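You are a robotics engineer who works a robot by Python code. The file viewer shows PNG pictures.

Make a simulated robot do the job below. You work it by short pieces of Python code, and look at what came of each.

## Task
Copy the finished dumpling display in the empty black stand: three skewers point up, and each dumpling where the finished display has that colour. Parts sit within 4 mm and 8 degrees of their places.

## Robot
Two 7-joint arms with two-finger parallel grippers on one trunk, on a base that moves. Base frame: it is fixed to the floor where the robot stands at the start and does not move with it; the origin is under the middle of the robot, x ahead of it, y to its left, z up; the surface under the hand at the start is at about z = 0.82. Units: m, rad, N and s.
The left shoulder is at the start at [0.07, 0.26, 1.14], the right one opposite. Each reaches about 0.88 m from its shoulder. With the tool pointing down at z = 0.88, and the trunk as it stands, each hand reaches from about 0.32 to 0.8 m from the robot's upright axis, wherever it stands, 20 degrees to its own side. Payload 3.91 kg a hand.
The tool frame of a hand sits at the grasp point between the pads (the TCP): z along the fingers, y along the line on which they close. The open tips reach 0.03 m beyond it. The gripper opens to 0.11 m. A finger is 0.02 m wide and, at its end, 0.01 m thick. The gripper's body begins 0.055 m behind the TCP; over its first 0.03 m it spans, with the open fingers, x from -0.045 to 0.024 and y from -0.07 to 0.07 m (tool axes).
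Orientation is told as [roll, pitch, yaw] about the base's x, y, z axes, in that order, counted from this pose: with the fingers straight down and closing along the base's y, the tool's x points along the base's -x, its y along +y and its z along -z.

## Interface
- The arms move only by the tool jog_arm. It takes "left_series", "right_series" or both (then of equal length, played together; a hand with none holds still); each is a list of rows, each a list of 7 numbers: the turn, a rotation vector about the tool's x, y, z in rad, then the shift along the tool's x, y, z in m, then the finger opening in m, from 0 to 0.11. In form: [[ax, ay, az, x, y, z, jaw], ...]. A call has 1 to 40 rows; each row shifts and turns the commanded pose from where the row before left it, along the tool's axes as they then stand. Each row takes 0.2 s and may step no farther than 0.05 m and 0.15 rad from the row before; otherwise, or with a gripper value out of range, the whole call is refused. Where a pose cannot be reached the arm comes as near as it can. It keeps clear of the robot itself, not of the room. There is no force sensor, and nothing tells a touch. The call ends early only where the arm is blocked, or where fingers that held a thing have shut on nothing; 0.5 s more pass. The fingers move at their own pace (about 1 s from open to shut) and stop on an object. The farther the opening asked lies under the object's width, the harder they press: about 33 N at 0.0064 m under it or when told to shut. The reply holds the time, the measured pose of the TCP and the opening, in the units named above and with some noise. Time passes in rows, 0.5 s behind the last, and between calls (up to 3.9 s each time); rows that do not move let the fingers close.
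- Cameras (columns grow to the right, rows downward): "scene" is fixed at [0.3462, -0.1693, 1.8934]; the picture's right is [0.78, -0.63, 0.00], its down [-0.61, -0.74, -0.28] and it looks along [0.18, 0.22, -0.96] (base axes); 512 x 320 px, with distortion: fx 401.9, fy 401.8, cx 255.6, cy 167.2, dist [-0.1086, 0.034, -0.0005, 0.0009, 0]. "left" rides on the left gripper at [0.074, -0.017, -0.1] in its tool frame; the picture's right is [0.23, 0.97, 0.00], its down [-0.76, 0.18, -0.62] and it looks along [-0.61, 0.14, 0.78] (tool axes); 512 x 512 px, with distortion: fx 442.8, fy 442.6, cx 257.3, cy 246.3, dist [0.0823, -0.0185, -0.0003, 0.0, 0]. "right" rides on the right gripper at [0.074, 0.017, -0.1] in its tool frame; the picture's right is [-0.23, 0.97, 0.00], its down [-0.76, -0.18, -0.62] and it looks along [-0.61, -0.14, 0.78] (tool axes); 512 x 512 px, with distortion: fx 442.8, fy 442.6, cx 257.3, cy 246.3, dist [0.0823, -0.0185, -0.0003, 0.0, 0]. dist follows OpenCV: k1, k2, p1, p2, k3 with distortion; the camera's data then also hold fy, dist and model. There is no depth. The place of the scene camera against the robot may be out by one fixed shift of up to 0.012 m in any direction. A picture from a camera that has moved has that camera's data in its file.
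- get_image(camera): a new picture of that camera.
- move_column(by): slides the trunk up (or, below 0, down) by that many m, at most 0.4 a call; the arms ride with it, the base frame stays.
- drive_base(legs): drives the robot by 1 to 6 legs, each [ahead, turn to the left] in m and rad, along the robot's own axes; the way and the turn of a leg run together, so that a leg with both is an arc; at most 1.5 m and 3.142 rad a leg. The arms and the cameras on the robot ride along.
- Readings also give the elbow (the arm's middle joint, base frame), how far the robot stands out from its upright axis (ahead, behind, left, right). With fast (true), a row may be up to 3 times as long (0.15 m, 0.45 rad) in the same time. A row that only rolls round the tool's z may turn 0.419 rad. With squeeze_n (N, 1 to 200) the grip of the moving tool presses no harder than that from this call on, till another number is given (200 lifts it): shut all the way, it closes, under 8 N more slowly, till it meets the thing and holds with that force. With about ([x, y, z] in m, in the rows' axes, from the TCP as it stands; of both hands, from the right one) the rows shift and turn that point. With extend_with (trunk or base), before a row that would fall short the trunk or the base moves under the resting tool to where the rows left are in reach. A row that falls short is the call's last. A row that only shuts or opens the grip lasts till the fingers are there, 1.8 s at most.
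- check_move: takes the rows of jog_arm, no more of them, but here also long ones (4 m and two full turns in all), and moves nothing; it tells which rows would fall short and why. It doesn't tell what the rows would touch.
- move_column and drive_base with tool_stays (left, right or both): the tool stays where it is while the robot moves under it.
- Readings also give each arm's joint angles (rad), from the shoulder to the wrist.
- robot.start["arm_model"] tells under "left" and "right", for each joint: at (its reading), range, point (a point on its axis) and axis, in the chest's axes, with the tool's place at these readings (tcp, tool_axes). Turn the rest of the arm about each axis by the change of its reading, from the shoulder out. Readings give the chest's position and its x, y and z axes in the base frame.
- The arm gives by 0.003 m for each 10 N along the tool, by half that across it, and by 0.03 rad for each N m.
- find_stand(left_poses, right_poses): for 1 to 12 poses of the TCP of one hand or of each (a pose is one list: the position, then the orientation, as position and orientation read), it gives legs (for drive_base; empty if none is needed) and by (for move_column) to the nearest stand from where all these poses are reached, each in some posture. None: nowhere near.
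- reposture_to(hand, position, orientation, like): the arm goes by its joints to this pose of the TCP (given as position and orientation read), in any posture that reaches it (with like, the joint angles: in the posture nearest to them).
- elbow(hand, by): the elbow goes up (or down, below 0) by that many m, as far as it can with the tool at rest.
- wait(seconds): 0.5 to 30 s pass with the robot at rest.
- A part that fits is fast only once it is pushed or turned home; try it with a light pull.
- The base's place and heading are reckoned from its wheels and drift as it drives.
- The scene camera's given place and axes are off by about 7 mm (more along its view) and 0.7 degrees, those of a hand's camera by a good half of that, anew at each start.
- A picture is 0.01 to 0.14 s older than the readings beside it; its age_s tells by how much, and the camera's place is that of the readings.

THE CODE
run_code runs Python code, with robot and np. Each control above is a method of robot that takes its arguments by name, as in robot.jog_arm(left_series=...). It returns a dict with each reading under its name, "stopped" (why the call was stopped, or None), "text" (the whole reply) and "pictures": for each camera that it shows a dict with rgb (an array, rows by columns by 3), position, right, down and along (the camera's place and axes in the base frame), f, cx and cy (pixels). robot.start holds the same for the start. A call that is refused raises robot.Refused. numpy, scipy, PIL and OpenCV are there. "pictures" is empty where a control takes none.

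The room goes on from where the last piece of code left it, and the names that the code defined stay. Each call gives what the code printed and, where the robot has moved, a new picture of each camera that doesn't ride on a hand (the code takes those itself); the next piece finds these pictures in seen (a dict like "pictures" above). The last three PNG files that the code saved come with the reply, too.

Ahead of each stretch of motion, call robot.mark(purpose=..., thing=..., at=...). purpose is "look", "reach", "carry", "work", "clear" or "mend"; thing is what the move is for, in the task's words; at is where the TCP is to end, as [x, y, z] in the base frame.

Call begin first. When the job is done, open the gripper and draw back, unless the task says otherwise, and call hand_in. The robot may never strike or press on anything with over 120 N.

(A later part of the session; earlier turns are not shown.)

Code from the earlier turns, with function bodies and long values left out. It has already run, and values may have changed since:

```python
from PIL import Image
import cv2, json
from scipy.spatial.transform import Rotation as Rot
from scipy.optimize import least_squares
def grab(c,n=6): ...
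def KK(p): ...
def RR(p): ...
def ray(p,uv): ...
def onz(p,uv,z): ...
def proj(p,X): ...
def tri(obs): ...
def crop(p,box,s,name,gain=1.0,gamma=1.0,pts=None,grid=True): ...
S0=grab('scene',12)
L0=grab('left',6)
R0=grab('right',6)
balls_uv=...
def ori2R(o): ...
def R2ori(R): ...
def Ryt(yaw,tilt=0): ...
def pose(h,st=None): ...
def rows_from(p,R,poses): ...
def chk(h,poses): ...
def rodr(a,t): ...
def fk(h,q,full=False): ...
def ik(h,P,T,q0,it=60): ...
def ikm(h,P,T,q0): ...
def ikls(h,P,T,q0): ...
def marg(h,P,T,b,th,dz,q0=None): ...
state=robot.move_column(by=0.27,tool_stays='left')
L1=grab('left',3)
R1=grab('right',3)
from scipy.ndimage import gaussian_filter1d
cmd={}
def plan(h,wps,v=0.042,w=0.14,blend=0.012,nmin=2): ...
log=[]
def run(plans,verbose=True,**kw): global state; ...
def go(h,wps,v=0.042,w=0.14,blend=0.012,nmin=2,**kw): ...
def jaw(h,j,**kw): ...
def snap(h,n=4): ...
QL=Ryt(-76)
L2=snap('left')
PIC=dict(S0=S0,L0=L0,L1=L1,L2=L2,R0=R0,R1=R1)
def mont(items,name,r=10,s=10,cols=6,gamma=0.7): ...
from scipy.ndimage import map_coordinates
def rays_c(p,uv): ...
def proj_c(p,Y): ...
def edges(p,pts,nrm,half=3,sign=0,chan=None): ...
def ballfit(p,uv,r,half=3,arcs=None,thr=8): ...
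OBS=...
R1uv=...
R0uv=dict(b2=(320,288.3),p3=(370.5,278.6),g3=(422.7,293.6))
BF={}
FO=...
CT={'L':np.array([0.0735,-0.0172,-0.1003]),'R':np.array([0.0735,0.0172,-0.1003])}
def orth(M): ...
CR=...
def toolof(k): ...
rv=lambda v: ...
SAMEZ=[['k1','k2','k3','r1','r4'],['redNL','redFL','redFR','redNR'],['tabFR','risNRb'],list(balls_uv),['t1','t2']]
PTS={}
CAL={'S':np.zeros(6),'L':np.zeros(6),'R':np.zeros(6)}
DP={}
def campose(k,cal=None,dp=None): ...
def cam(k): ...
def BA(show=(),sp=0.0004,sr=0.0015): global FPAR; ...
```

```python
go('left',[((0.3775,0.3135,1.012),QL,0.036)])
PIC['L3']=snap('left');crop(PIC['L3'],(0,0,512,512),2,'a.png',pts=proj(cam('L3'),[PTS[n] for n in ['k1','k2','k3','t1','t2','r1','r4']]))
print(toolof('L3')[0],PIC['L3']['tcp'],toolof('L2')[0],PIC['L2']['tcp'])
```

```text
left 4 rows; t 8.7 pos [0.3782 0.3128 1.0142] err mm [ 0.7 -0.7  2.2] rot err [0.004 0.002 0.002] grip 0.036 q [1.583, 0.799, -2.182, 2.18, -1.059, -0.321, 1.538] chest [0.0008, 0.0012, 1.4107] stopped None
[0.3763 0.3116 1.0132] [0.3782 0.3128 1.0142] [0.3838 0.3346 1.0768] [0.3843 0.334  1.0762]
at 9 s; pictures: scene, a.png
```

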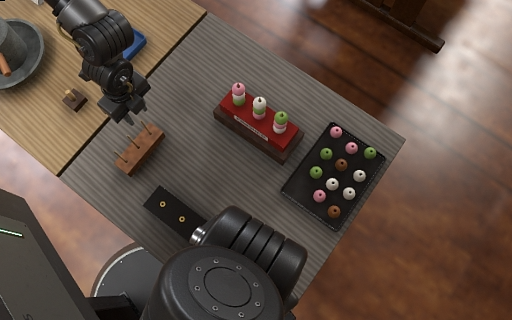

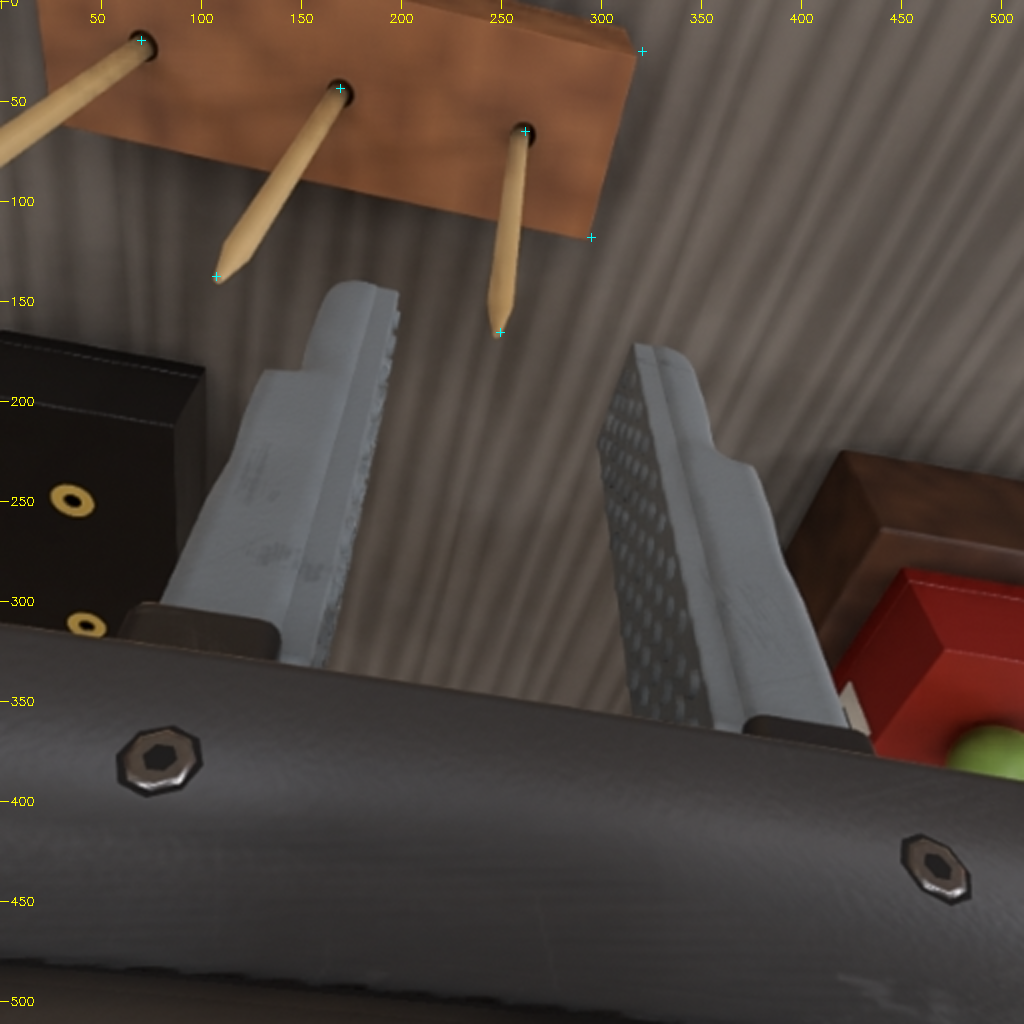

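```python
for k,st in [('L0',robot.start),('L2',log[0]),('L3',log[1])]:
    P,T=fk('left',st['left_joint angles']);t,R=toolof(k);p,Q=pose('left',st)
    print(k,'cam-fk',t-P,'read-fk',p-P,'chest',st['chest position'],Rot.from_matrix(R@T.T).as_rotvec(),Rot.from_matrix(Q@T.T).as_rotvec())
r=robot.get_image(camera='left');print(r['pictures']['left']['position'],PIC['L3']['position'],r['text'])
def circfit(k,X,r,sign=0,half=2.5,thr=6,n=np.array([0,0,1.]),arcs=None,fixr=False,c=None,chan=None):
    c=c or cam(k);X=np.array(X,float);th=np.radians(np.arange(0,360,6))
    if arcs: th=np.radians(np.concatenate([np.arange(x,y,5) for x,y in arcs]))
    e2=np.cross(n,[1,0,0]);e2/=np.linalg.norm(e2);e1=np.cross(e2,n);U=np.cos(th)[:,None]*e1+np.sin(th)[:,None]*e2;Rc=RR(c)
    for hf in [half,1.6,1.3]:
        P=proj(c,X+r*U);N=proj(c,X+1.01*r*U)-P;N/=np.linalg.norm(N,axis=1)[:,None]
        E,m=edges(c,P,N,hf,sign,chan);E=E[m>thr];D=rays_c(c,E)@Rc.T
        W=c['position']+D*((X-c['position'])@n/(D@n))[:,None];w=np.c_[(W-X)@e1,(W-X)@e2]
        s=least_squares(lambda x:np.r_[(np.linalg.norm(w-x[:2],axis=1)-(r if fixr else x[2]))*1e3,1e-3*(x[2]-r)],[0,0,r],loss='cauchy',f_scale=0.15,x_scale=1e-3)
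        X=X+s.x[0]*e1+s.x[1]*e2;r=r if fixr else s.x[2]
    return dict(uv=proj(c,X),X=X,r=r,E=E,res=np.median(np.abs(s.fun)))
N3=[]
for n,uv in [('h1',(35.5,249.5)),('h2',(43,312))]:
    f=circfit('L3',onz(cam('L3'),uv,0.875),0.008,-1);g=circfit('L3',f['X'],0.0035,1,1.5);print(n,f['X'],f['r'],f['res'],g['X'],g['r']);N3.append((n,'L3',tuple(f['uv']),0.2))
for n,uv in dict(h1=(162,203.5),h2=(181.4,218.5),h3=(201.4,233.7)).items():
    f=circfit('S0',onz(cam('S0'),uv,0.875),0.008,-1,1.5);print(n,f['X'],f['r']);N3.append((n,'S0',tuple(f['uv']),0.2))
for k,D in [('L3',dict(k1=(260.5,66.5),k2=(169.5,46),k3=(71,23))),('L2',dict(k1=(234.9,61.0),k2=(160.5,44.0),k3=(81.1,25.1)))]:
  for n,uv in D.items():
    f=circfit(k,onz(cam(k),uv,0.8645),0.0036,1,2,thr=15);print(n,k,f['X'],f['r'],f['res'],len(f['E']));N3.append((n,k,tuple(f['uv']),0.3))
N3+=[('t1','L3',(248.6,166.3)),('t2','L3',(109,139)),('r1','L3',(293.5,118.7)),('r4','L3',(317.8,26.7)),('redNL','L3',(472.5,324.3),1),('c1','L3',(86.3,212),1),('c1','S0',(159.2,184.5)),('risNLb','L3',(420.5,224.7)),('risNLb','S0',(213.7,116.7)),('risNL','L3',(440.5,263.3),1),('risNL','S0',(212.4,110.8))]
mont(N3,'a.png')
F3=[('a','L3',(199,145.8)),('c','L3',(316.8,171.2)),('d','L3',(298,219.5))]
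mont(F3,'b.png',r=14,cols=3)
```

```text
L0 cam-fk [ 0.     -0.0006  1.14  ] read-fk [-0.0001 -0.0006  1.1401] chest [0.0004, -0.001, 1.1394] [0.0002 0.0003 0.002 ] [-0.0006  0.0004  0.0019]
L2 cam-fk [0.0002 0.0004 1.4087] read-fk [ 0.0007 -0.0002  1.4082] chest [-0.0001, 0.0005, 1.408] [-0.0004 -0.0007 -0.0009] [-0.0001 -0.0021 -0.0008]
L3 cam-fk [-0.0001 -0.0008  1.4097] read-fk [0.0018 0.0004 1.4107] chest [0.0008, 0.0012, 1.4107] [-0.0023  0.0003 -0.0001] [-0.0016 -0.0012  0.0029]
[0.3422 0.3785 1.1138] [0.3422 0.3785 1.1138] taken
h1 [0.2974 0.14   0.875 ] 0.006825502773945808 0.06414546891454417 [0.2974 0.1399 0.875 ] 0.002778709895748319
h2 [0.3138 0.0798 0.875 ] 0.006822581178226366 0.07708078119934933 [0.3138 0.0798 0.875 ] 0.00275850950967028
h1 [0.2946 0.1318 0.875 ] 0.007141074765471248
h2 [0.3111 0.0695 0.875 ] 0.007092563599776106
h3 [0.3278 0.0073 0.875 ] 0.007238774996663148
k1 L3 [0.3788 0.3145 0.8645] 0.0033963286020517536 0.04298511691418509 37
k2 L3 [0.3318 0.3015 0.8645] 0.0034652743237153223 0.03861640962828333 41
k3 L3 [0.2848 0.2886 0.8645] 0.003480810191472585 0.04961430336881435 44
k1 L2 [0.379  0.3156 0.8645] 0.003512599711786297 0.0574640125186052 36
k2 L2 [0.3316 0.3026 0.8645] 0.003541913383783159 0.05548683566481728 40
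k3 L2 [0.2843 0.2898 0.8645] 0.0035570478149437182 0.045349871111349804 43
Traceback (most recent call last):
  File "code15", line 26, in <module>
    mont(N3,'a.png')
    ~~~~^^^^^^^^^^^^
  File "code12", line 5, in mont
    for n,k,uv in items:
        ^^^^^^
ValueError: too many values to unpack (expected 3)
at 9 s; pictures: none, as the robot has not moved
```

```python
_mont=mont
def mont(items,name,**k): _mont([i[:3] for i in items],name,**k)
CH=[]
def fuse(h,st,pic=None,cz=None):
    P,T=fk(h,st[h+'_joint angles']);p,Q=pose(h,st);o='right' if h=='left' else 'left'
    zs=[st['chest position'][2],p[2]-P[2],st[o+'_position'][2]-fk(o,st[o+'_joint angles'])[0][2]]
    ps=[p];Rs=[Q]
    if pic is not None:
        H=h[0].upper();R=RR(pic)@CR[H].T;t=pic['position']-R@CT[H];ps.append(t);Rs.append(R);zs.append(t[2]-P[2])
    z=np.mean(zs);CH.append(z)
    near=[a for a in CH[-10:] if abs(a-z)<0.0013];z=np.mean(near)
    ps.append(P+[0,0,z]);Rs.append(orth(T))
    return np.mean(ps,0),Rot.from_matrix(Rs).mean().as_matrix()
def snap(h,k,n=4):
    q=grab(h,n);q['st']=state;q['tool']=fuse(h,state,q);q['jaw']=state[h+'_grip_width'];q['cmd']=[np.array(c) for c in cmd[h]];PIC[k]=q
    print(k,'fused',q['tool'][0],'-cmd mm',((q['tool'][0]-cmd[h][0])*1e3).round(1),Rot.from_matrix(q['tool'][1]@cmd[h][1].T).as_rotvec(),'cz',round(CH[-1],4))
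    return q
PIC['L0']['tool']=fuse('left',robot.start,L0);PIC['R0']['tool']=fuse('right',robot.start,R0)
PIC['L2']['tool']=fuse('left',log[0],L2);PIC['L3']['tool']=fuse('left',log[1],PIC['L3'])
def addobs(N):
    global OBS
    ks={(o[0],o[1]) for o in N};OBS=[o for o in OBS if (o[0],o[1]) not in ks]+list(N)
OBS=[o for o in OBS if (o[0],o[1])!=('redNR','R1')]
mont(N3,'a.png')
F3=[('a','L3',(199,145.8)),('c','L3',(316.8,171.2)),('d','L3',(298,219.5))]
mont(F3,'b.png',r=14,cols=3)
```

```text
at 9 s; pictures: a.png, b.png
```

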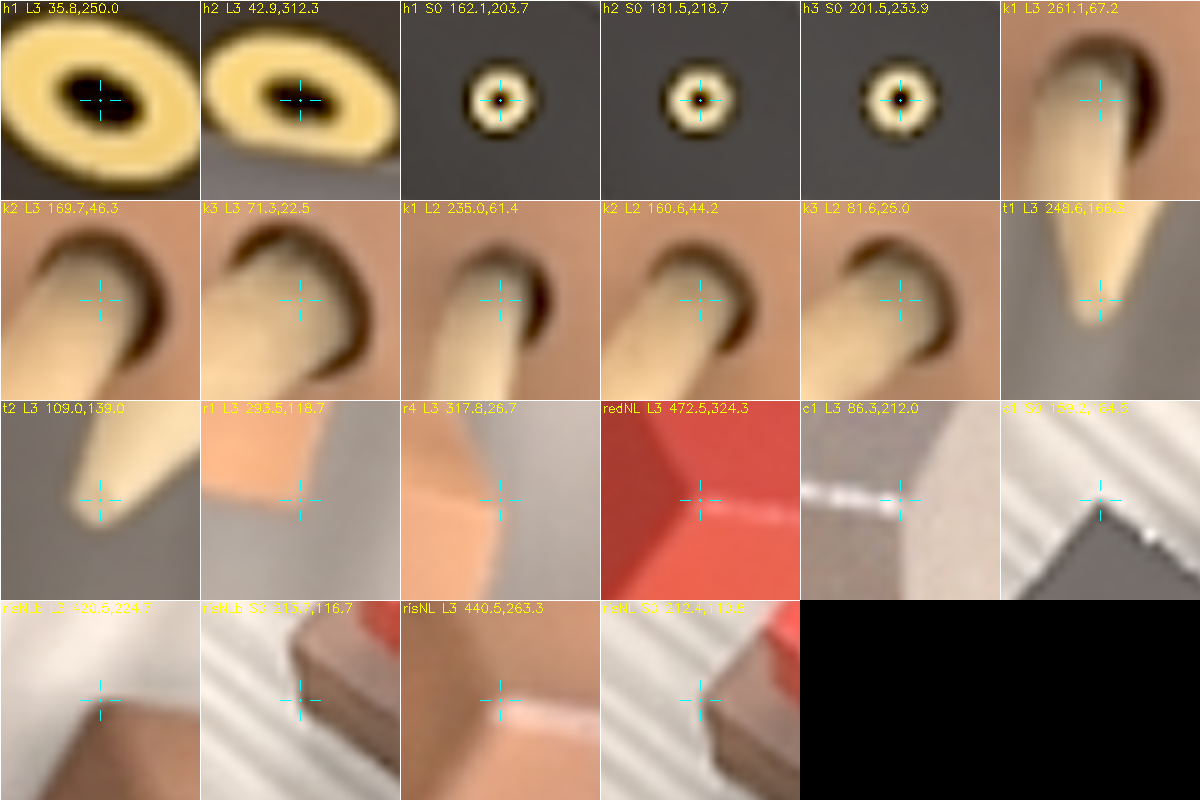

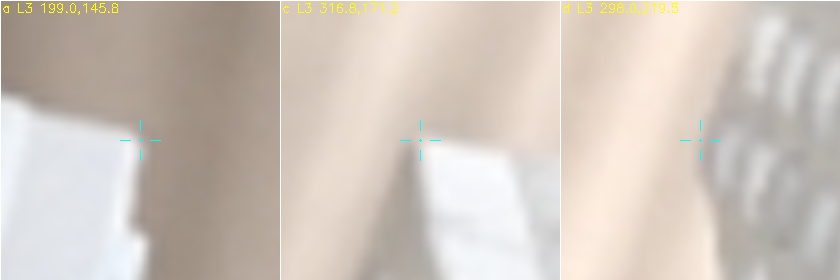

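```python
addobs(N3);addobs([('r1','L3',(293.6,119.6)),('r4','L3',(318.1,27.7)),('redNL','L3',(472,324.3),1),('risNL','L3',(440,263.3),1)])
FO+=[('a','L3',(198.8,145.1)),('c','L3',(315.8,170.9))]
SAMEZ+= [['h1','h2','h3','c1'],['risNL','risFL']];SAMEZ[2].append('risNLb')
import inspect
def BA(show=(),sp=0.0004,sr=0.001):
    global FPAR
    from scipy.sparse import lil_matrix
    names=sorted({o[0] for o in OBS});names=[n for n in names if sum(o[0]==n for o in OBS)>1]
    obs=[o for o in OBS if o[0] in names]
    pics=sorted({o[1] for o in obs});hp=[k for k in pics if k[0]!='S']
    X0=[PTS[n] if n in PTS else tri([(cam(o[1]),o[2]) for o in obs if o[0]==n])[0] for n in names]
    by={k:(np.array([names.index(o[0]) for o in obs if o[1]==k]),np.array([o[2] for o in obs if o[1]==k]),np.array([o[3] if len(o)>3 else 0.4 for o in obs if o[1]==k])) for k in pics}
    x0=np.r_[CAL['S'],CAL['L'],CAL['R'],FPAR,np.ravel([DP.get(k,np.zeros(6)) for k in hp]),np.ravel(X0)];o2=21+6*len(hp)
    def F(x,det=False):
        cal=dict(S=x[:6],L=x[6:12],R=x[12:18]);X=x[o2:].reshape(-1,3);dp=x[21:o2].reshape(-1,6)
        r=[cal['S']/np.r_[[0.008,0.008,0.012],[0.009]*3],cal['L']/np.r_[[0.003]*3,[0.005]*3],cal['R']/np.r_[[0.003]*3,[0.005]*3],(x[18:21]-[0.01,0.027,0])/[0.002,0.003,0.001],(dp/np.r_[[sp]*3,[sr]*3]).ravel()]
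        for k in pics:
            c,R=campose(k,cal[k[0]],dp[hp.index(k)] if k in hp else None);i,uv,s=by[k]
            e=proj_c(PIC[k],(X[i]-c)@R)-uv;r.append((e/s[:,None]).ravel())
            if det:
                for a,b,ss in zip(i,e,s):
                    if np.abs(b).max()>2.5*ss: print('  big',names[a],k,b.round(2))
        for n,k,uv in FO:
            h=k[0];P=np.array([x[18]*(1 if n in 'ac' else -1),(PIC[k]['jaw']/2+x[20])*(1 if n in 'cd' else -1),x[19]])
            e=proj_c(PIC[k],(P-CT[h]-cal[h][:3])@(rv(cal[h][3:])@CR[h]))[0]-uv;r.append(e/0.7)
            if det and np.abs(e).max()>1.4: print('  finger',n,k,e.round(2))
        for g in SAMEZ:
            i=[names.index(n) for n in g if n in names]
            if len(i)>1: r.append((X[i,2]-X[i,2].mean())/0.0002)
        return np.concatenate(r)
    s=least_squares(F,x0,loss='soft_l1',f_scale=2,x_scale=1e-3,max_nfev=25,ftol=1e-5);x=s.x;F(x,True)
    sd=np.sqrt(np.diag(np.linalg.pinv(s.jac.T@s.jac)))
    CAL.update(S=x[:6],L=x[6:12],R=x[12:18]);FPAR=x[18:21]
    for i,k in enumerate(hp): DP[k]=x[21+6*i:27+6*i]
    for i,n in enumerate(names): PTS[n]=x[o2+3*i:o2+3*i+3]
    print('cost',round(s.cost,1),len(s.fun)-len(x),'fing',FPAR)
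    for i,k in enumerate('SLR'): print(k,CAL[k],'sd',sd[6*i:6*i+6])
    for i,n in enumerate(names):
        if show=='all' or n in show: print(n,PTS[n],sd[o2+3*i:o2+3*i+3])
BA(['k1','k2','k3','t1','t2','h1','h2','h3','tabFR','p3','g1','dp','redNL'])
def rodedges(k,A,B,r=0.0025,half=2.5,n=30,c=None,thr=6):
    c=c or cam(k);A=np.array(A);B=np.array(B);d=(B-A)/np.linalg.norm(B-A);s=np.cross(d,A-c['position']);s/=np.linalg.norm(s)
    X=A+np.linspace(0,1,n)[:,None]*(B-A);out=[]
    for sg in [-1,1]:
        P=proj(c,X+sg*r*s);T=np.gradient(P,axis=0);N=np.c_[-T[:,1],T[:,0]];N/=np.linalg.norm(N,axis=1)[:,None]
        ok=(P>4).all(1)&(P<507).all(1)
        if ok.sum()==0: continue
        E,m=edges(c,P[ok],N[ok],half);E=E[m>thr]
        if len(E): out.append((c['position'],rays_c(c,E)@RR(c).T,sg,E))
    return out
def rodfit(views,A,B,r=0.0025,prior=None):
    # views: (pic, f0, f1); A,B two points at fixed z
    A=np.array(A,float);B=np.array(B,float)
    for hf in [3,1.6]:
        ed=sum([rodedges(k,A+(B-A)*f0,A+(B-A)*f1,r,hf) for k,f0,f1 in views],[])
        def F(x):
            a=np.r_[x[:2],A[2]];b=np.r_[x[2:4],B[2]];d=(b-a)/np.linalg.norm(b-a);o=[]
            for c,D,sg,E in ed:
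                n=np.cross(d,D);n/=np.linalg.norm(n,axis=1)[:,None];o.append((n@(c-a)-sg*x[4])/1e-4/3)
            if prior: o.append(prior(a,b))
            return np.concatenate(o)
        s=least_squares(F,np.r_[A[:2],B[:2],r],loss='soft_l1',f_scale=0.4,x_scale=1e-3);A[:2]=s.x[:2];B[:2]=s.x[2:4];r=s.x[4]
    return A,B,r,np.median(np.abs(s.fun))*0.3,np.sqrt(np.diag(np.linalg.pinv(s.jac.T@s.jac)))
for i in '12':
    print(i,rodfit([('L2',0.1,0.85),('L3',0.1,0.85)],PTS['k'+i],PTS['t'+i],prior=lambda a,b:np.r_[(a-PTS['k'+i])[:2]/0.001,(b-PTS['t'+i])[:2]/0.001]))
crop(PIC['L3'],(90,20,300,180),6,'a.png')
```

```text
cost 21.6 111 fing [0.0097 0.0272 0.0009]
S [ 0.0053 -0.0013 -0.0128 -0.0058 -0.0099  0.0146] sd [0.0047 0.0053 0.0033 0.005  0.0047 0.0023]
L [-0.0008  0.0018  0.0011  0.0006  0.0029 -0.0044] sd [0.0006 0.0004 0.0018 0.0023 0.0028 0.0017]
R [-0.0012 -0.0078 -0.0019  0.001   0.0033 -0.0017] sd [0.0004 0.0004 0.0018 0.0023 0.0023 0.0019]
dp [0.6141 0.2165 0.9863] [0.0011 0.0005 0.0028]
g1 [ 0.8234 -0.0974  0.8441] [0.0021 0.0014 0.0025]
h1 [0.2964 0.1304 0.8636] [0.0007 0.0009 0.0021]
h2 [0.3135 0.0679 0.8636] [0.0008 0.0011 0.0021]
k1 [0.3803 0.3137 0.8581] [0.0005 0.0006 0.0022]
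k2 [0.3322 0.3005 0.8581] [0.0005 0.0006 0.0023]
k3 [0.2842 0.2873 0.8581] [0.0007 0.0007 0.0022]
p3 [ 0.6343 -0.1017  0.8441] [0.0015 0.0011 0.0024]
redNL [0.5702 0.2469 0.9127] [0.0008 0.0007 0.0022]
t1 [0.377  0.3086 0.9665] [0.0005 0.0009 0.0025]
t2 [0.329  0.2953 0.9665] [0.0004 0.001  0.0025]
tabFR [ 0.9421 -0.1311  0.8256] [0.0026 0.0016 0.0024]
1 (array([0.3801, 0.3116, 0.8581]), array([0.3769, 0.3083, 0.9665]), np.float64(0.0025236898379378905), np.float64(0.042781972718561705), array([0.0002, 0.0008, 0.0002, 0.0007, 0.    ]))
2 (array([0.3318, 0.3003, 0.8581]), array([0.329 , 0.2953, 0.9665]), np.float64(0.0025256145425546516), np.float64(0.038395309311598784), array([0.0002, 0.001 , 0.0002, 0.0009, 0.    ]))
at 9 s; pictures: a.png
```

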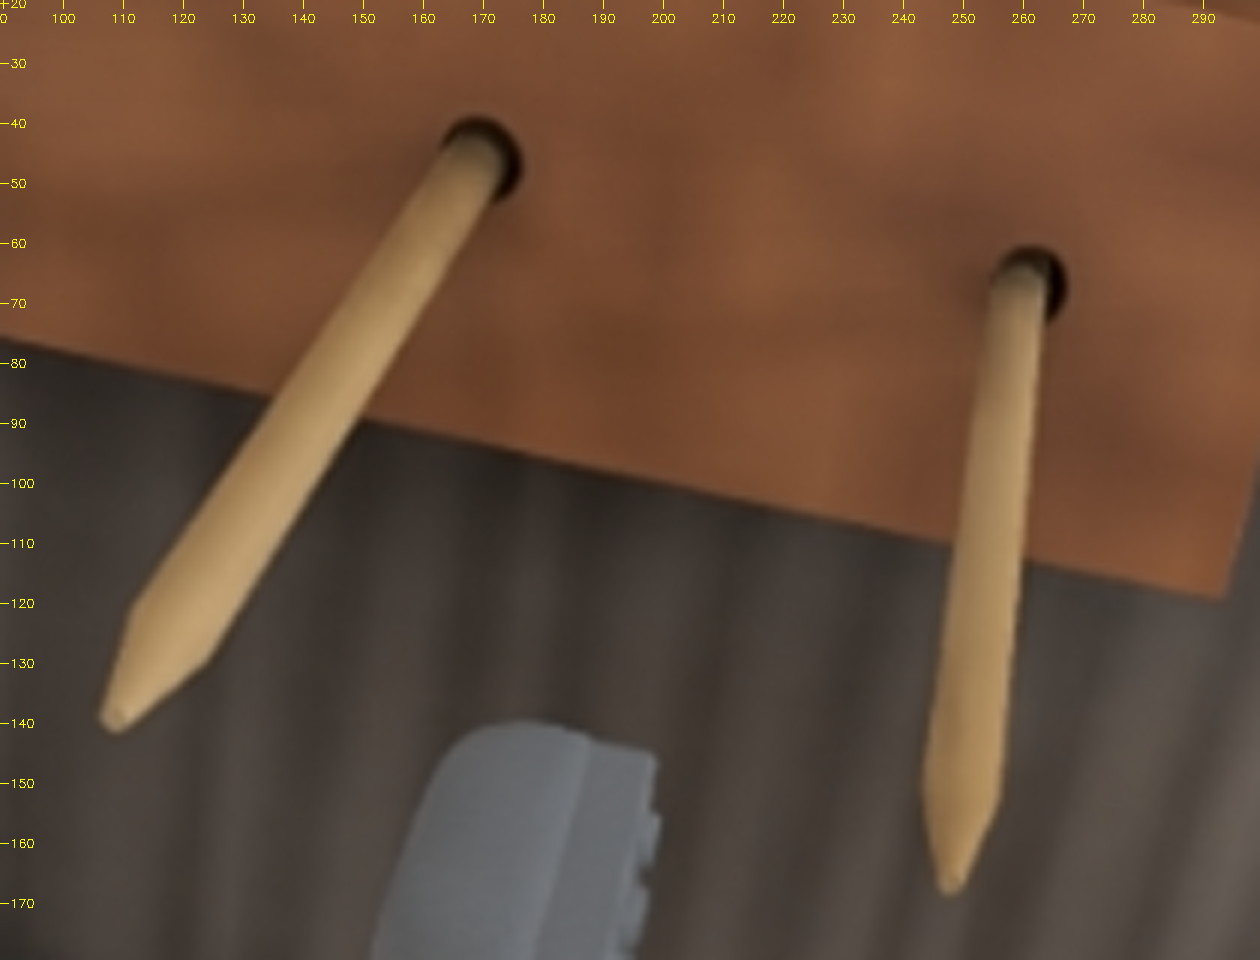

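```python
def align(Q,a,b):
    a=np.array(a,float)/np.linalg.norm(a);b=np.array(b,float)/np.linalg.norm(b);c=np.cross(a,b);s=np.linalg.norm(c)
    return Q if s<1e-9 else rv(c/s*np.arctan2(s,a@b))@Q
Q1=align(QL,[0,0,1],[-0.003,-0.004,0.108])
go('left',[((0.3779,0.3101,0.9405),Q1,0.024)],v=0.03)
snap('left','L4');crop(PIC['L4'],(0,0,512,512),2,'a.png',pts=proj(cam('L4'),[PTS[n] for n in ['k1','k2','k3','t1','t2','r1','r4','h1']]))
```

```text
left 5 rows; t 10.0 pos [0.3766 0.3094 0.9431] err mm [-1.3 -0.7  2.6] rot err [0.    0.007 0.002] grip 0.0238 q [1.398, 0.737, -2.19, 2.025, -0.967, -0.452, 1.449] chest [0.001, 0.0009, 1.4107] stopped None
L4 fused [0.3769 0.31   0.9423] -cmd mm [-1.  -0.1  1.8] [0.0013 0.0064 0.0012] cz 1.4103
at 10 s; pictures: scene, a.png
```

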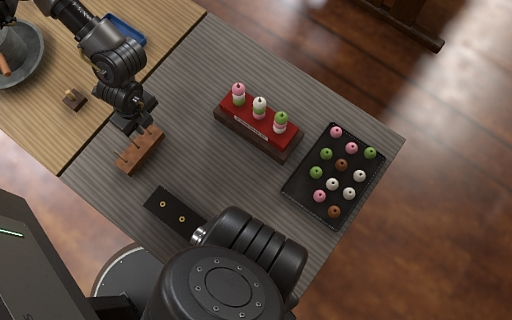

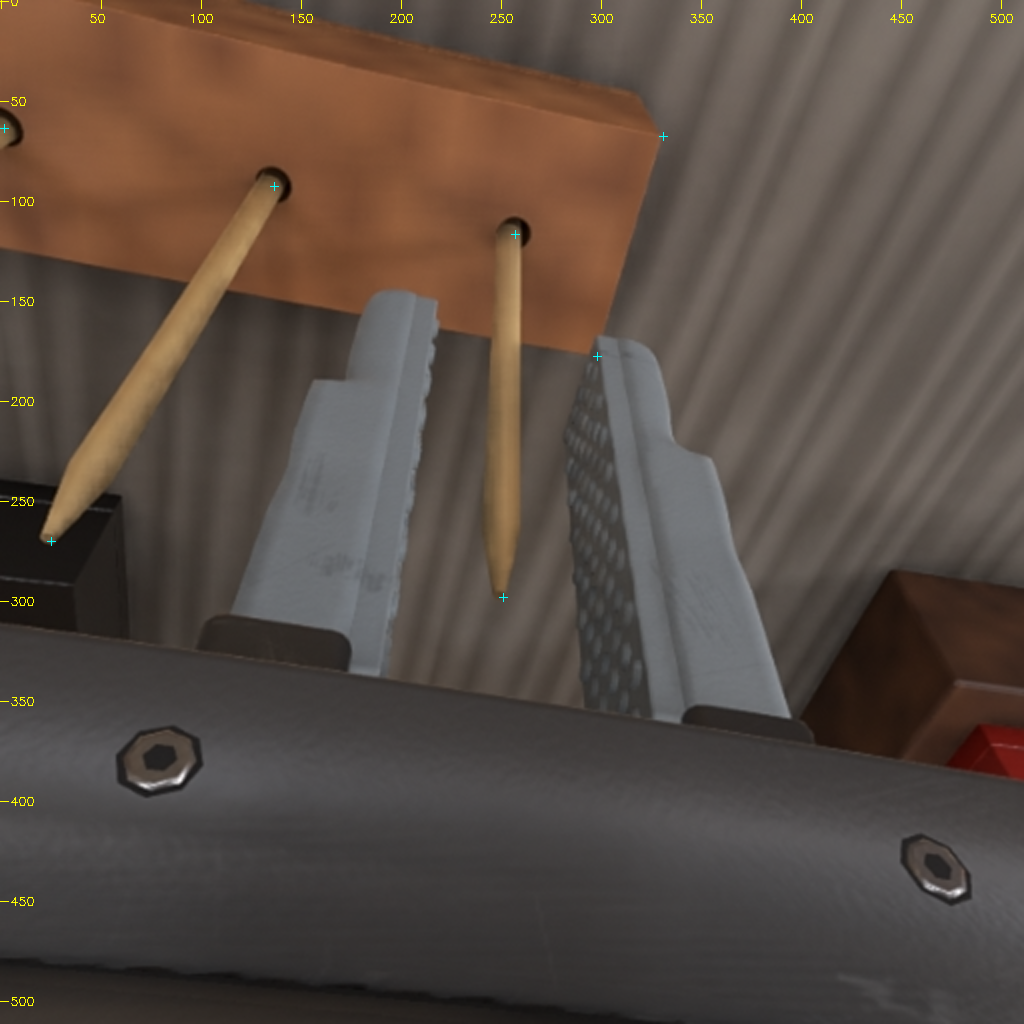

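```python
N=[]
for n in ['k1','k2']:
    f=circfit('L4',PTS[n],0.0036,1,2.5,thr=15);print(n,f['X'],f['r'],f['res']);N.append((n,'L4',tuple(f['uv']),0.3))
N+=[('t1','L4',(249.5,296.3)),('t2','L4',(23.3,268.3)),('r4','L4',(329.7,67)),('c1','L4',(37,291.8),1),('risNLb','L4',(445,284.5)),('risNL','L4',(477.5,339.8),1),('c1b','L4',(60,247)),('c1b','L3',(102.3,183.3))]
mont(N,'a.png',cols=5)
```

```text
k1 [0.38   0.3137 0.8581] 0.003595387979759816 0.03907618434321265
k2 [0.3319 0.3006 0.8581] 0.0035678252378650906 0.0331634267236587
at 10 s; pictures: a.png
```

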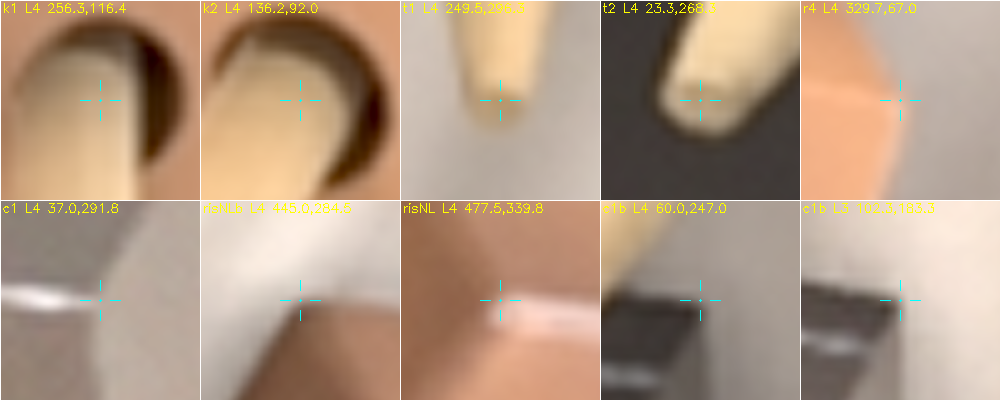

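```python
addobs(N);addobs([('t1','L4',(249.6,297.1)),('t2','L4',(23.4,269.1)),('r4','L4',(330.3,67.2)),('c1b','L4',(60.1,246.9)),('c1b','L3',(102.3,183.0)),('t1','L3',(248.1,166.4)),('t2','L3',(108.7,139.1)),('t1','L2',(216.5,133.9))])
SAMEZ[2].append('c1b')
BA(['k1','k2','k3','t1','t2','h1','h2','h3','tabFR','p3','g1','dp','redNL'])
def tool(k):
    t,R=PIC[k]['tool'];dp=DP.get(k,np.zeros(6));return t+dp[:3],rv(dp[3:])@R
SK={}
for i in '12':
    o=rodfit([('L2',0.1,0.85),('L3',0.1,0.85),('L4',0.1,0.85)],PTS['k'+i],PTS['t'+i],prior=lambda a,b:np.r_[(a-PTS['k'+i])[:2]/0.001,(b-PTS['t'+i])[:2]/0.0003]);print(i,o,'offset in hole',o[0]-PTS['k'+i]);SK[i]=o[:2]
t,R=tool('L4');print('in tool',R.T@(SK['1'][0]-t),R.T@(SK['1'][1]-t),'hole',R.T@(PTS['k1']-t),DP['L4'])
```

```text
cost 23.2 129 fing [0.0097 0.0273 0.0008]
S [ 0.0049 -0.0015 -0.0126 -0.0057 -0.0101  0.0146] sd [0.0046 0.0052 0.0032 0.0049 0.0046 0.0022]
L [-0.0009  0.0019  0.0012  0.0009  0.0037 -0.0042] sd [0.0005 0.0004 0.0018 0.0021 0.0025 0.0017]
R [-0.0013 -0.0078 -0.0018  0.0013  0.0036 -0.0015] sd [0.0004 0.0004 0.0018 0.0022 0.0022 0.0019]
dp [0.6141 0.2165 0.986 ] [0.0011 0.0005 0.0028]
g1 [ 0.8236 -0.0976  0.8436] [0.0021 0.0014 0.0024]
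h1 [0.2961 0.1303 0.8632] [0.0006 0.0008 0.002 ]
h2 [0.3133 0.0679 0.8632] [0.0007 0.001  0.002 ]
k1 [0.3802 0.3137 0.8579] [0.0004 0.0005 0.0021]
k2 [0.3321 0.3005 0.8579] [0.0004 0.0005 0.0021]
k3 [0.284  0.2873 0.8579] [0.0005 0.0006 0.0021]
p3 [ 0.6344 -0.1018  0.8436] [0.0014 0.001  0.0024]
redNL [0.57   0.2469 0.9124] [0.0008 0.0007 0.0021]
t1 [0.3769 0.3084 0.9661] [0.0003 0.0005 0.0019]
t2 [0.3288 0.2951 0.9661] [0.0003 0.0006 0.0019]
tabFR [ 0.9426 -0.1313  0.8247] [0.0025 0.0016 0.0022]
1 (array([0.3797, 0.3126, 0.8579]), array([0.3768, 0.3083, 0.9661]), np.float64(0.0024812681297370185), np.float64(0.05628066696649865), array([0.0002, 0.0005, 0.0001, 0.0003, 0.    ])) offset in hole [-0.0005 -0.0011  0.    ]
2 (array([0.3316, 0.3   , 0.8579]), array([0.3288, 0.2951, 0.9661]), np.float64(0.002530062607971335), np.float64(0.042197589259243724), array([0.0003, 0.0013, 0.0001, 0.0003, 0.    ])) offset in hole [-0.0005 -0.0005  0.    ]
in tool [-0.0008  0.0007  0.0846] [-0.0008  0.     -0.0238] hole [0.0002 0.0014 0.0846] [ 0.0002 -0.      0.      0.0001  0.0002  0.0002]
at 10 s; pictures: none, as the robot has not moved
```

```python
jaw('left',0.0,squeeze_n=15)
snap('left','L5');crop(PIC['L5'],(150,70,370,350),4,'b.png')
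robot.mark(purpose='carry',thing='first skewer to the right hole of the black stand',at=[0.331,0.005,0.945])
h3=onz(cam('S0'),[o[2] for o in OBS if o[:2]==('h3','S0')][0],PTS['h1'][2]);print(h3,2*PTS['h2']-PTS['h1'])
p=cmd['left'][0];up=-Q1[:,2]
assert 0.001<state['left_grip_width']<0.007
go('left',[(p+up*0.045,Q1,0,0.025),(p+up*0.07,Q1,0),((h3[0]+0.003,h3[1]+0.03,1.008),QL,0),((h3[0],h3[1]+0.002,0.992),QL,0,0.025)])
snap('left','L6');crop(PIC['L6'],(0,0,512,512),2,'a.png',pts=proj(cam('L6'),[h3]))
```

```text
left 1 rows; t 11.3 pos [0.3768 0.3091 0.9435] err mm [-1.1 -1.   3. ] rot err [-0.004 -0.001 -0.001] grip 0.0039 q [1.396, 0.744, -2.187, 2.028, -0.958, -0.459, 1.44] chest [0.0007, 0.0007, 1.4108] stopped None
L5 fused [0.3776 0.3093 0.9434] -cmd mm [-0.3 -0.8  2.9] [-0.005  -0.0006 -0.0001] cz 1.4109
[0.3305 0.0052 0.8632] [0.3305 0.0054 0.8631]
left 13 rows; t 14.2 pos [0.33   0.0054 0.9925] err mm [-0.5 -1.8  0.5] rot err [ 0.002  0.    -0.003] grip 0.004 q [1.426, -0.098, -2.012, 1.944, -1.222, -0.288, 2.267] chest [0.0001, 0.0004, 1.4096] stopped None
L6 fused [0.33   0.0057 0.9928] -cmd mm [-0.4 -1.5  0.8] [ 0.001  -0.0001 -0.0012] cz 1.4093
at 14 s; pictures: scene, b.png, a.png
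```

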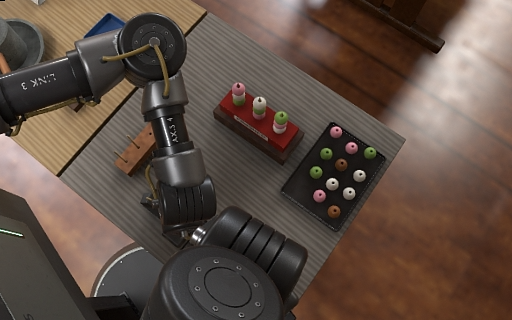

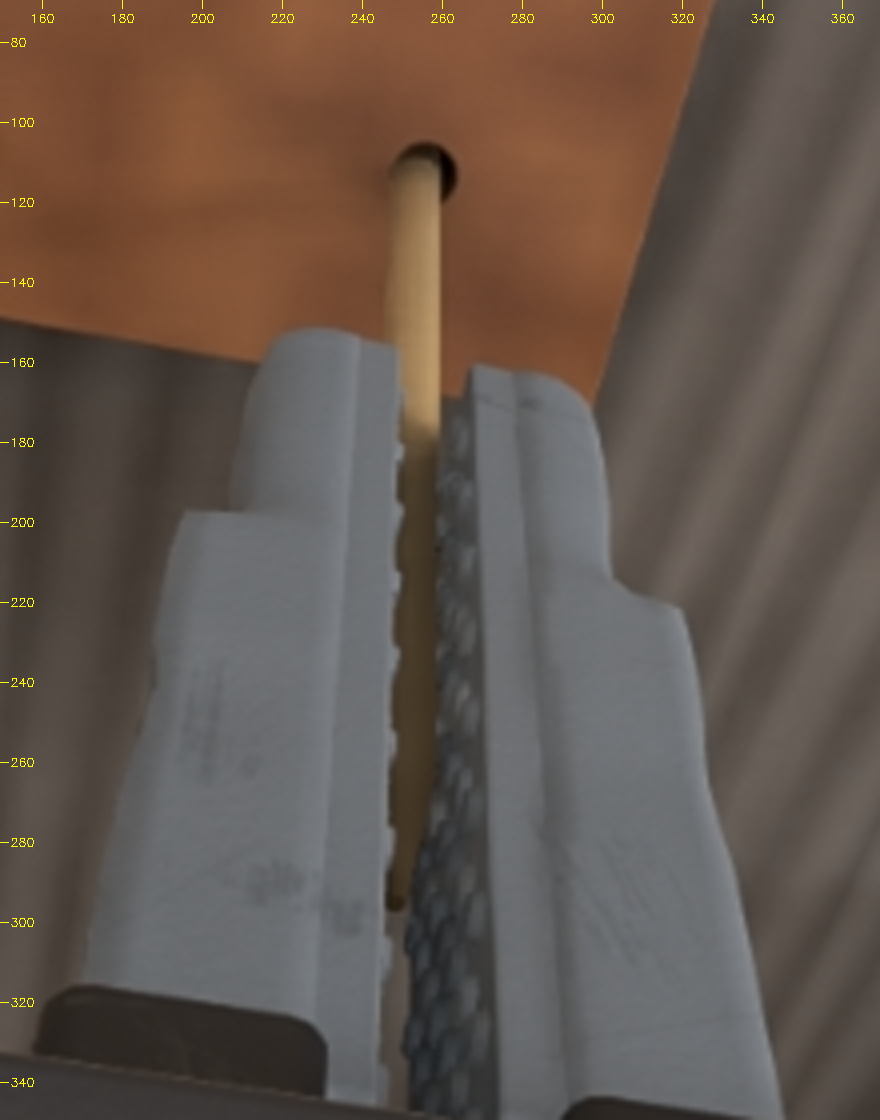

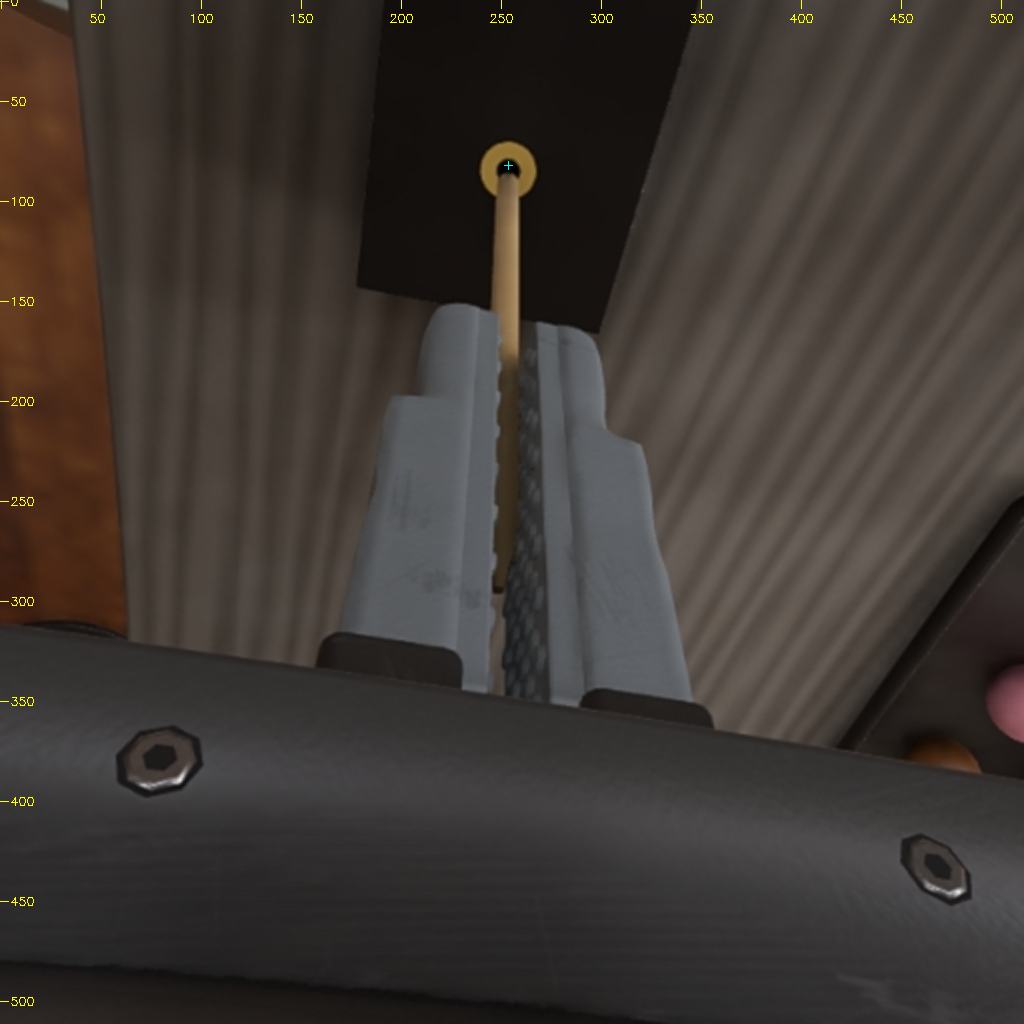

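```python
f=circfit('L6',h3,0.0072,-1,3,arcs=[(-45,250)]);g=circfit('L6',f['X'],0.003,1,1.5,arcs=[(0,210)]);print(f['X'],f['r'],f['res'],g['X'],g['r'])
N=[('h3','L6',tuple(f['uv']),0.2),('c3','L6',(177.7,143.2)),('c4','L6',(298.7,166.5)),('c3','S0',(206.8,255.2)),('c4','S0',(222.8,233.8))]
mont(N+[('t','L5',(248.5,295)),('t','L6',(248.5,295))],'b.png',cols=4)
crop(PIC['L6'],(230,62,280,112),20,'a.png',gamma=0.7,pts=np.r_[f['E'],g['E']])
f5=circfit('L5',PTS['k1'],0.0036,1,2.5,thr=15);print(f5['X'],PTS['k1'])
```

```text
[0.3311 0.0039 0.8632] 0.007050739727942698 0.043375782718432614 [0.3311 0.0038 0.8632] 0.0030074104456133685
[0.3807 0.3131 0.8579] [0.3802 0.3137 0.8579]
at 14 s; pictures: b.png, a.png
```

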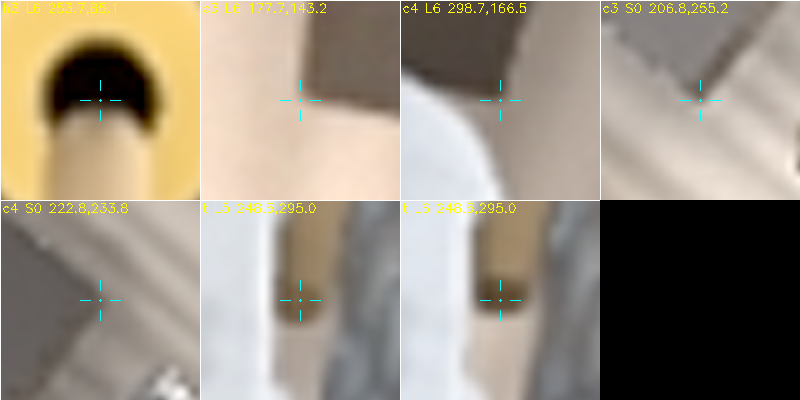

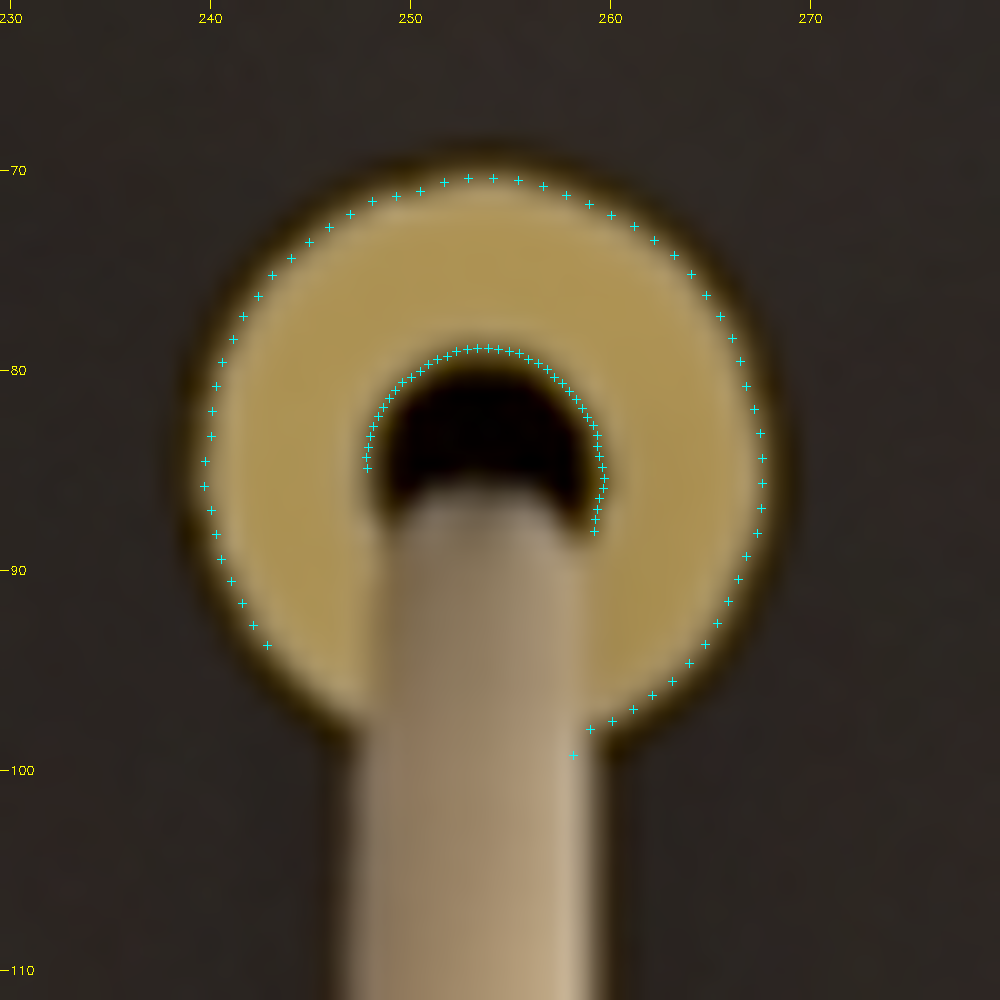

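```python
addobs([N[0],('c3','L6',(177.7,143.3)),('c4','L6',(299,166.4)),('c3','S0',(206.6,255.0),0.6),('c4','S0',(222.6,233.7),0.6),('k1','L5',tuple(f5['uv']),0.3),('k2','L5',tuple(circfit('L5',PTS['k2'],0.0036,1,2.5,thr=15)['uv']),0.3)])
SAMEZ[5]+=['c3','c4']
BA(['k1','t1','h1','h2','h3','c1','c3','c4','tabFR'])
def tcam(k):
    h=k[0];R=rv(CAL[h][3:])@CR[h];q=dict(PIC[k]);q.update(position=CT[h]+CAL[h][:3],right=R[:,0],down=R[:,1],along=R[:,2]);return q
def onx(c,uv,x):
    d=ray(c,uv);return c['position']+d*(x-c['position'][0])/d[0]
for k in ['L4','L5']:
    t,R=tool(k);print(k,'hole',R.T@(PTS['k1']-t),'tip',R.T@(PTS['t1']-t))
c=tcam('L6')
def rodtool(k,x,z0=0.06,z1=0.095):
    c=tcam(k);ed=rodedges(k,(x,0,z0),(x,0,z1),c=c,half=2.5)
    def F(v):
        a=np.array([x,v[0],z0]);b=np.array([x,v[1],z1]);d=(b-a)/np.linalg.norm(b-a);o=[]
        for cc,D,sg,E in ed:
            n=np.cross(d,D);n/=np.linalg.norm(n,axis=1)[:,None];o.append((n@(cc-a)-sg*v[2])/1e-4)
        return np.concatenate(o)
    return least_squares(F,[0,0,0.0025],loss='soft_l1',x_scale=1e-3).x*1e3
for x in [-0.003,-0.002,-0.001,0]:
    print(x,'rim',onx(c,(253.4,85.7),x+0.0025),'tip',onx(c,(248.5,294.2),x),rodtool('L6',x))
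t,R=tool('L6');print('hole in tool',R.T@(PTS['h3']-t),DP['L6'],R.T@[0,0,-1])
```

```text
cost 29.0 139 fing [0.0098 0.0272 0.0009]
S [ 0.0048 -0.0028 -0.0124 -0.0049 -0.0107  0.0154] sd [0.0046 0.005  0.0031 0.0048 0.0046 0.0019]
L [-0.0007  0.0018  0.0011  0.0009  0.0024 -0.0047] sd [0.0005 0.0004 0.0018 0.002  0.0023 0.0016]
R [-0.0011 -0.0077 -0.0019  0.0016  0.0027 -0.0014] sd [0.0004 0.0004 0.0018 0.002  0.0021 0.0017]
c1 [0.3195 0.1779 0.8634] [0.0005 0.0008 0.002 ]
c3 [ 0.3081 -0.0435  0.8635] [0.0005 0.0007 0.002 ]
c4 [ 0.3748 -0.0249  0.8635] [0.0006 0.0007 0.002 ]
h1 [0.2964 0.1299 0.8635] [0.0005 0.0007 0.002 ]
h2 [0.3136 0.0674 0.8635] [0.0006 0.0008 0.002 ]
h3 [0.331  0.004  0.8635] [0.0005 0.0006 0.002 ]
k1 [0.3804 0.3135 0.8582] [0.0003 0.0004 0.002 ]
t1 [0.377  0.3083 0.9663] [0.0003 0.0005 0.0019]
tabFR [ 0.9433 -0.1314  0.825 ] [0.0023 0.0014 0.0021]
L4 hole [0.0001 0.0014 0.0844] tip [-0.0006  0.0001 -0.0239]
L5 hole [0.001  0.0008 0.0852] tip [-0.0006  0.0001 -0.0232]
-0.003 rim [-0.0005 -0.      0.1232] tip [-0.003   0.0004 -0.0205] [0.5013 0.5584 2.6535]
-0.002 rim [ 0.0005 -0.0002  0.1202] tip [-0.002   0.0002 -0.0215] [0.3095 0.3619 2.629 ]
-0.001 rim [ 0.0015 -0.0004  0.1172] tip [-0.001  -0.     -0.0226] [0.0913 0.1559 2.6015]
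0 rim [ 0.0025 -0.0006  0.1141] tip [ 0.     -0.0003 -0.0236] [-0.1045 -0.0566  2.5672]
hole in tool [-0.0021  0.0005  0.1292] [-0.0001  0.0001 -0.      0.0001  0.0001 -0.    ] [-0.001  -0.0003  1.    ]
at 14 s; pictures: none, as the robot has not moved
```

```python
END=np.array([-0.0002,0,0.1147]);cL=CT['L']+CAL['L'][:3];rd=(END-cL)/(END-cL)[2]
d=R@(R.T@(PTS['h3']-t)-(END+rd*0.0035));print(d)
go('left',[(cmd['left'][0]+d,QL,0)],v=0.012)
def holecheck(k,n,name='a.png'):
    f=circfit(k,PTS[n],0.0071,-1,3,arcs=[(-45,250)]);t,R=tool(k);H=R.T@(f['X']-t)
    e=H-(END+rd*(H[2]-END[2]));print(k,'ring',f['X'],round(f['r']*1e3,3),'gap mm',round((H[2]-END[2])*1e3,1),'off-ray mm',(e*1e3).round(2))
    u,v=np.round(f['uv']).astype(int);crop(PIC[k],(u-25,v-22,u+25,v+28),14,name,gamma=0.7,pts=[f['uv'],proj(tcam(k),END)])
    return H,e,f
snap('left','L7');H,e,f=holecheck('L7','h3')
```

```text
[ 0.0004 -0.0007 -0.011 ]
left 3 rows; t 15.1 pos [0.3293 0.0056 0.9815] err mm [-1.6 -0.9  0.5] rot err [ 0.002  0.    -0.003] grip 0.004 q [1.401, -0.098, -2.028, 1.918, -1.21, -0.305, 2.243] chest [0.0002, 0.0001, 1.4096] stopped None
L7 fused [0.3291 0.0054 0.9814] -cmd mm [-1.8 -1.1  0.5] [ 0.0015  0.0005 -0.0012] cz 1.4096
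L7 ring [0.3299 0.0041 0.8635] 7.058 gap mm 3.2 off-ray mm [-0.39  0.3   0.  ]
at 15 s; pictures: scene, a.png
```

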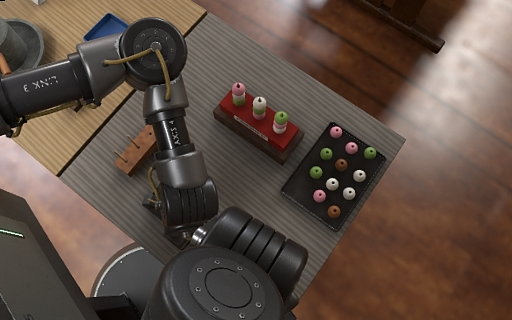

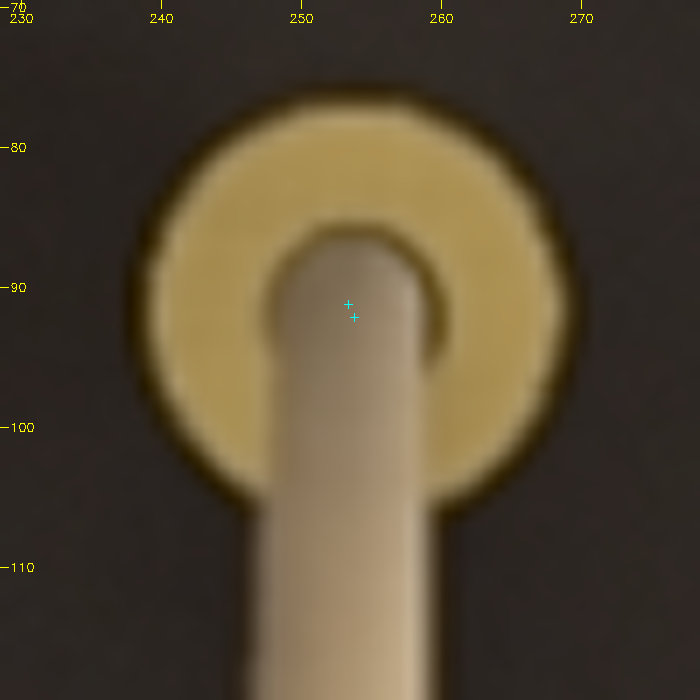

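```python
t,R=tool('L7');p1=cmd['left'][0]+R@(e+rd*0.0032)
go('left',[(p1,QL,0,0.003),(p1+[0,0,-0.008],QL,0,0.005)],v=0.004,blend=0.0003)
snap('left','L8');H,e,f=holecheck('L8','h3');mont([('t','L7',(248.5,295)),('t','L8',(248.5,295))],'b.png',cols=2,r=30,s=6)
```

```text
left 5 rows; t 16.4 pos [0.3309 0.0052 0.9707] err mm [-0.8  0.   0.9] rot err [ 0.    -0.002 -0.003] grip 0.004 q [1.379, -0.101, -2.04, 1.888, -1.199, -0.321, 2.218] chest [0.0002, 0.0001, 1.4096] stopped None
L8 fused [0.3309 0.0049 0.9703] -cmd mm [-0.9 -0.3  0.6] [ 0.0006 -0.0028 -0.0014] cz 1.4091
L8 ring [0.3316 0.0051 0.8635] 7.048 gap mm -7.9 off-ray mm [-2.47  0.97  0.  ]
at 16 s; pictures: scene, a.png, b.png
```

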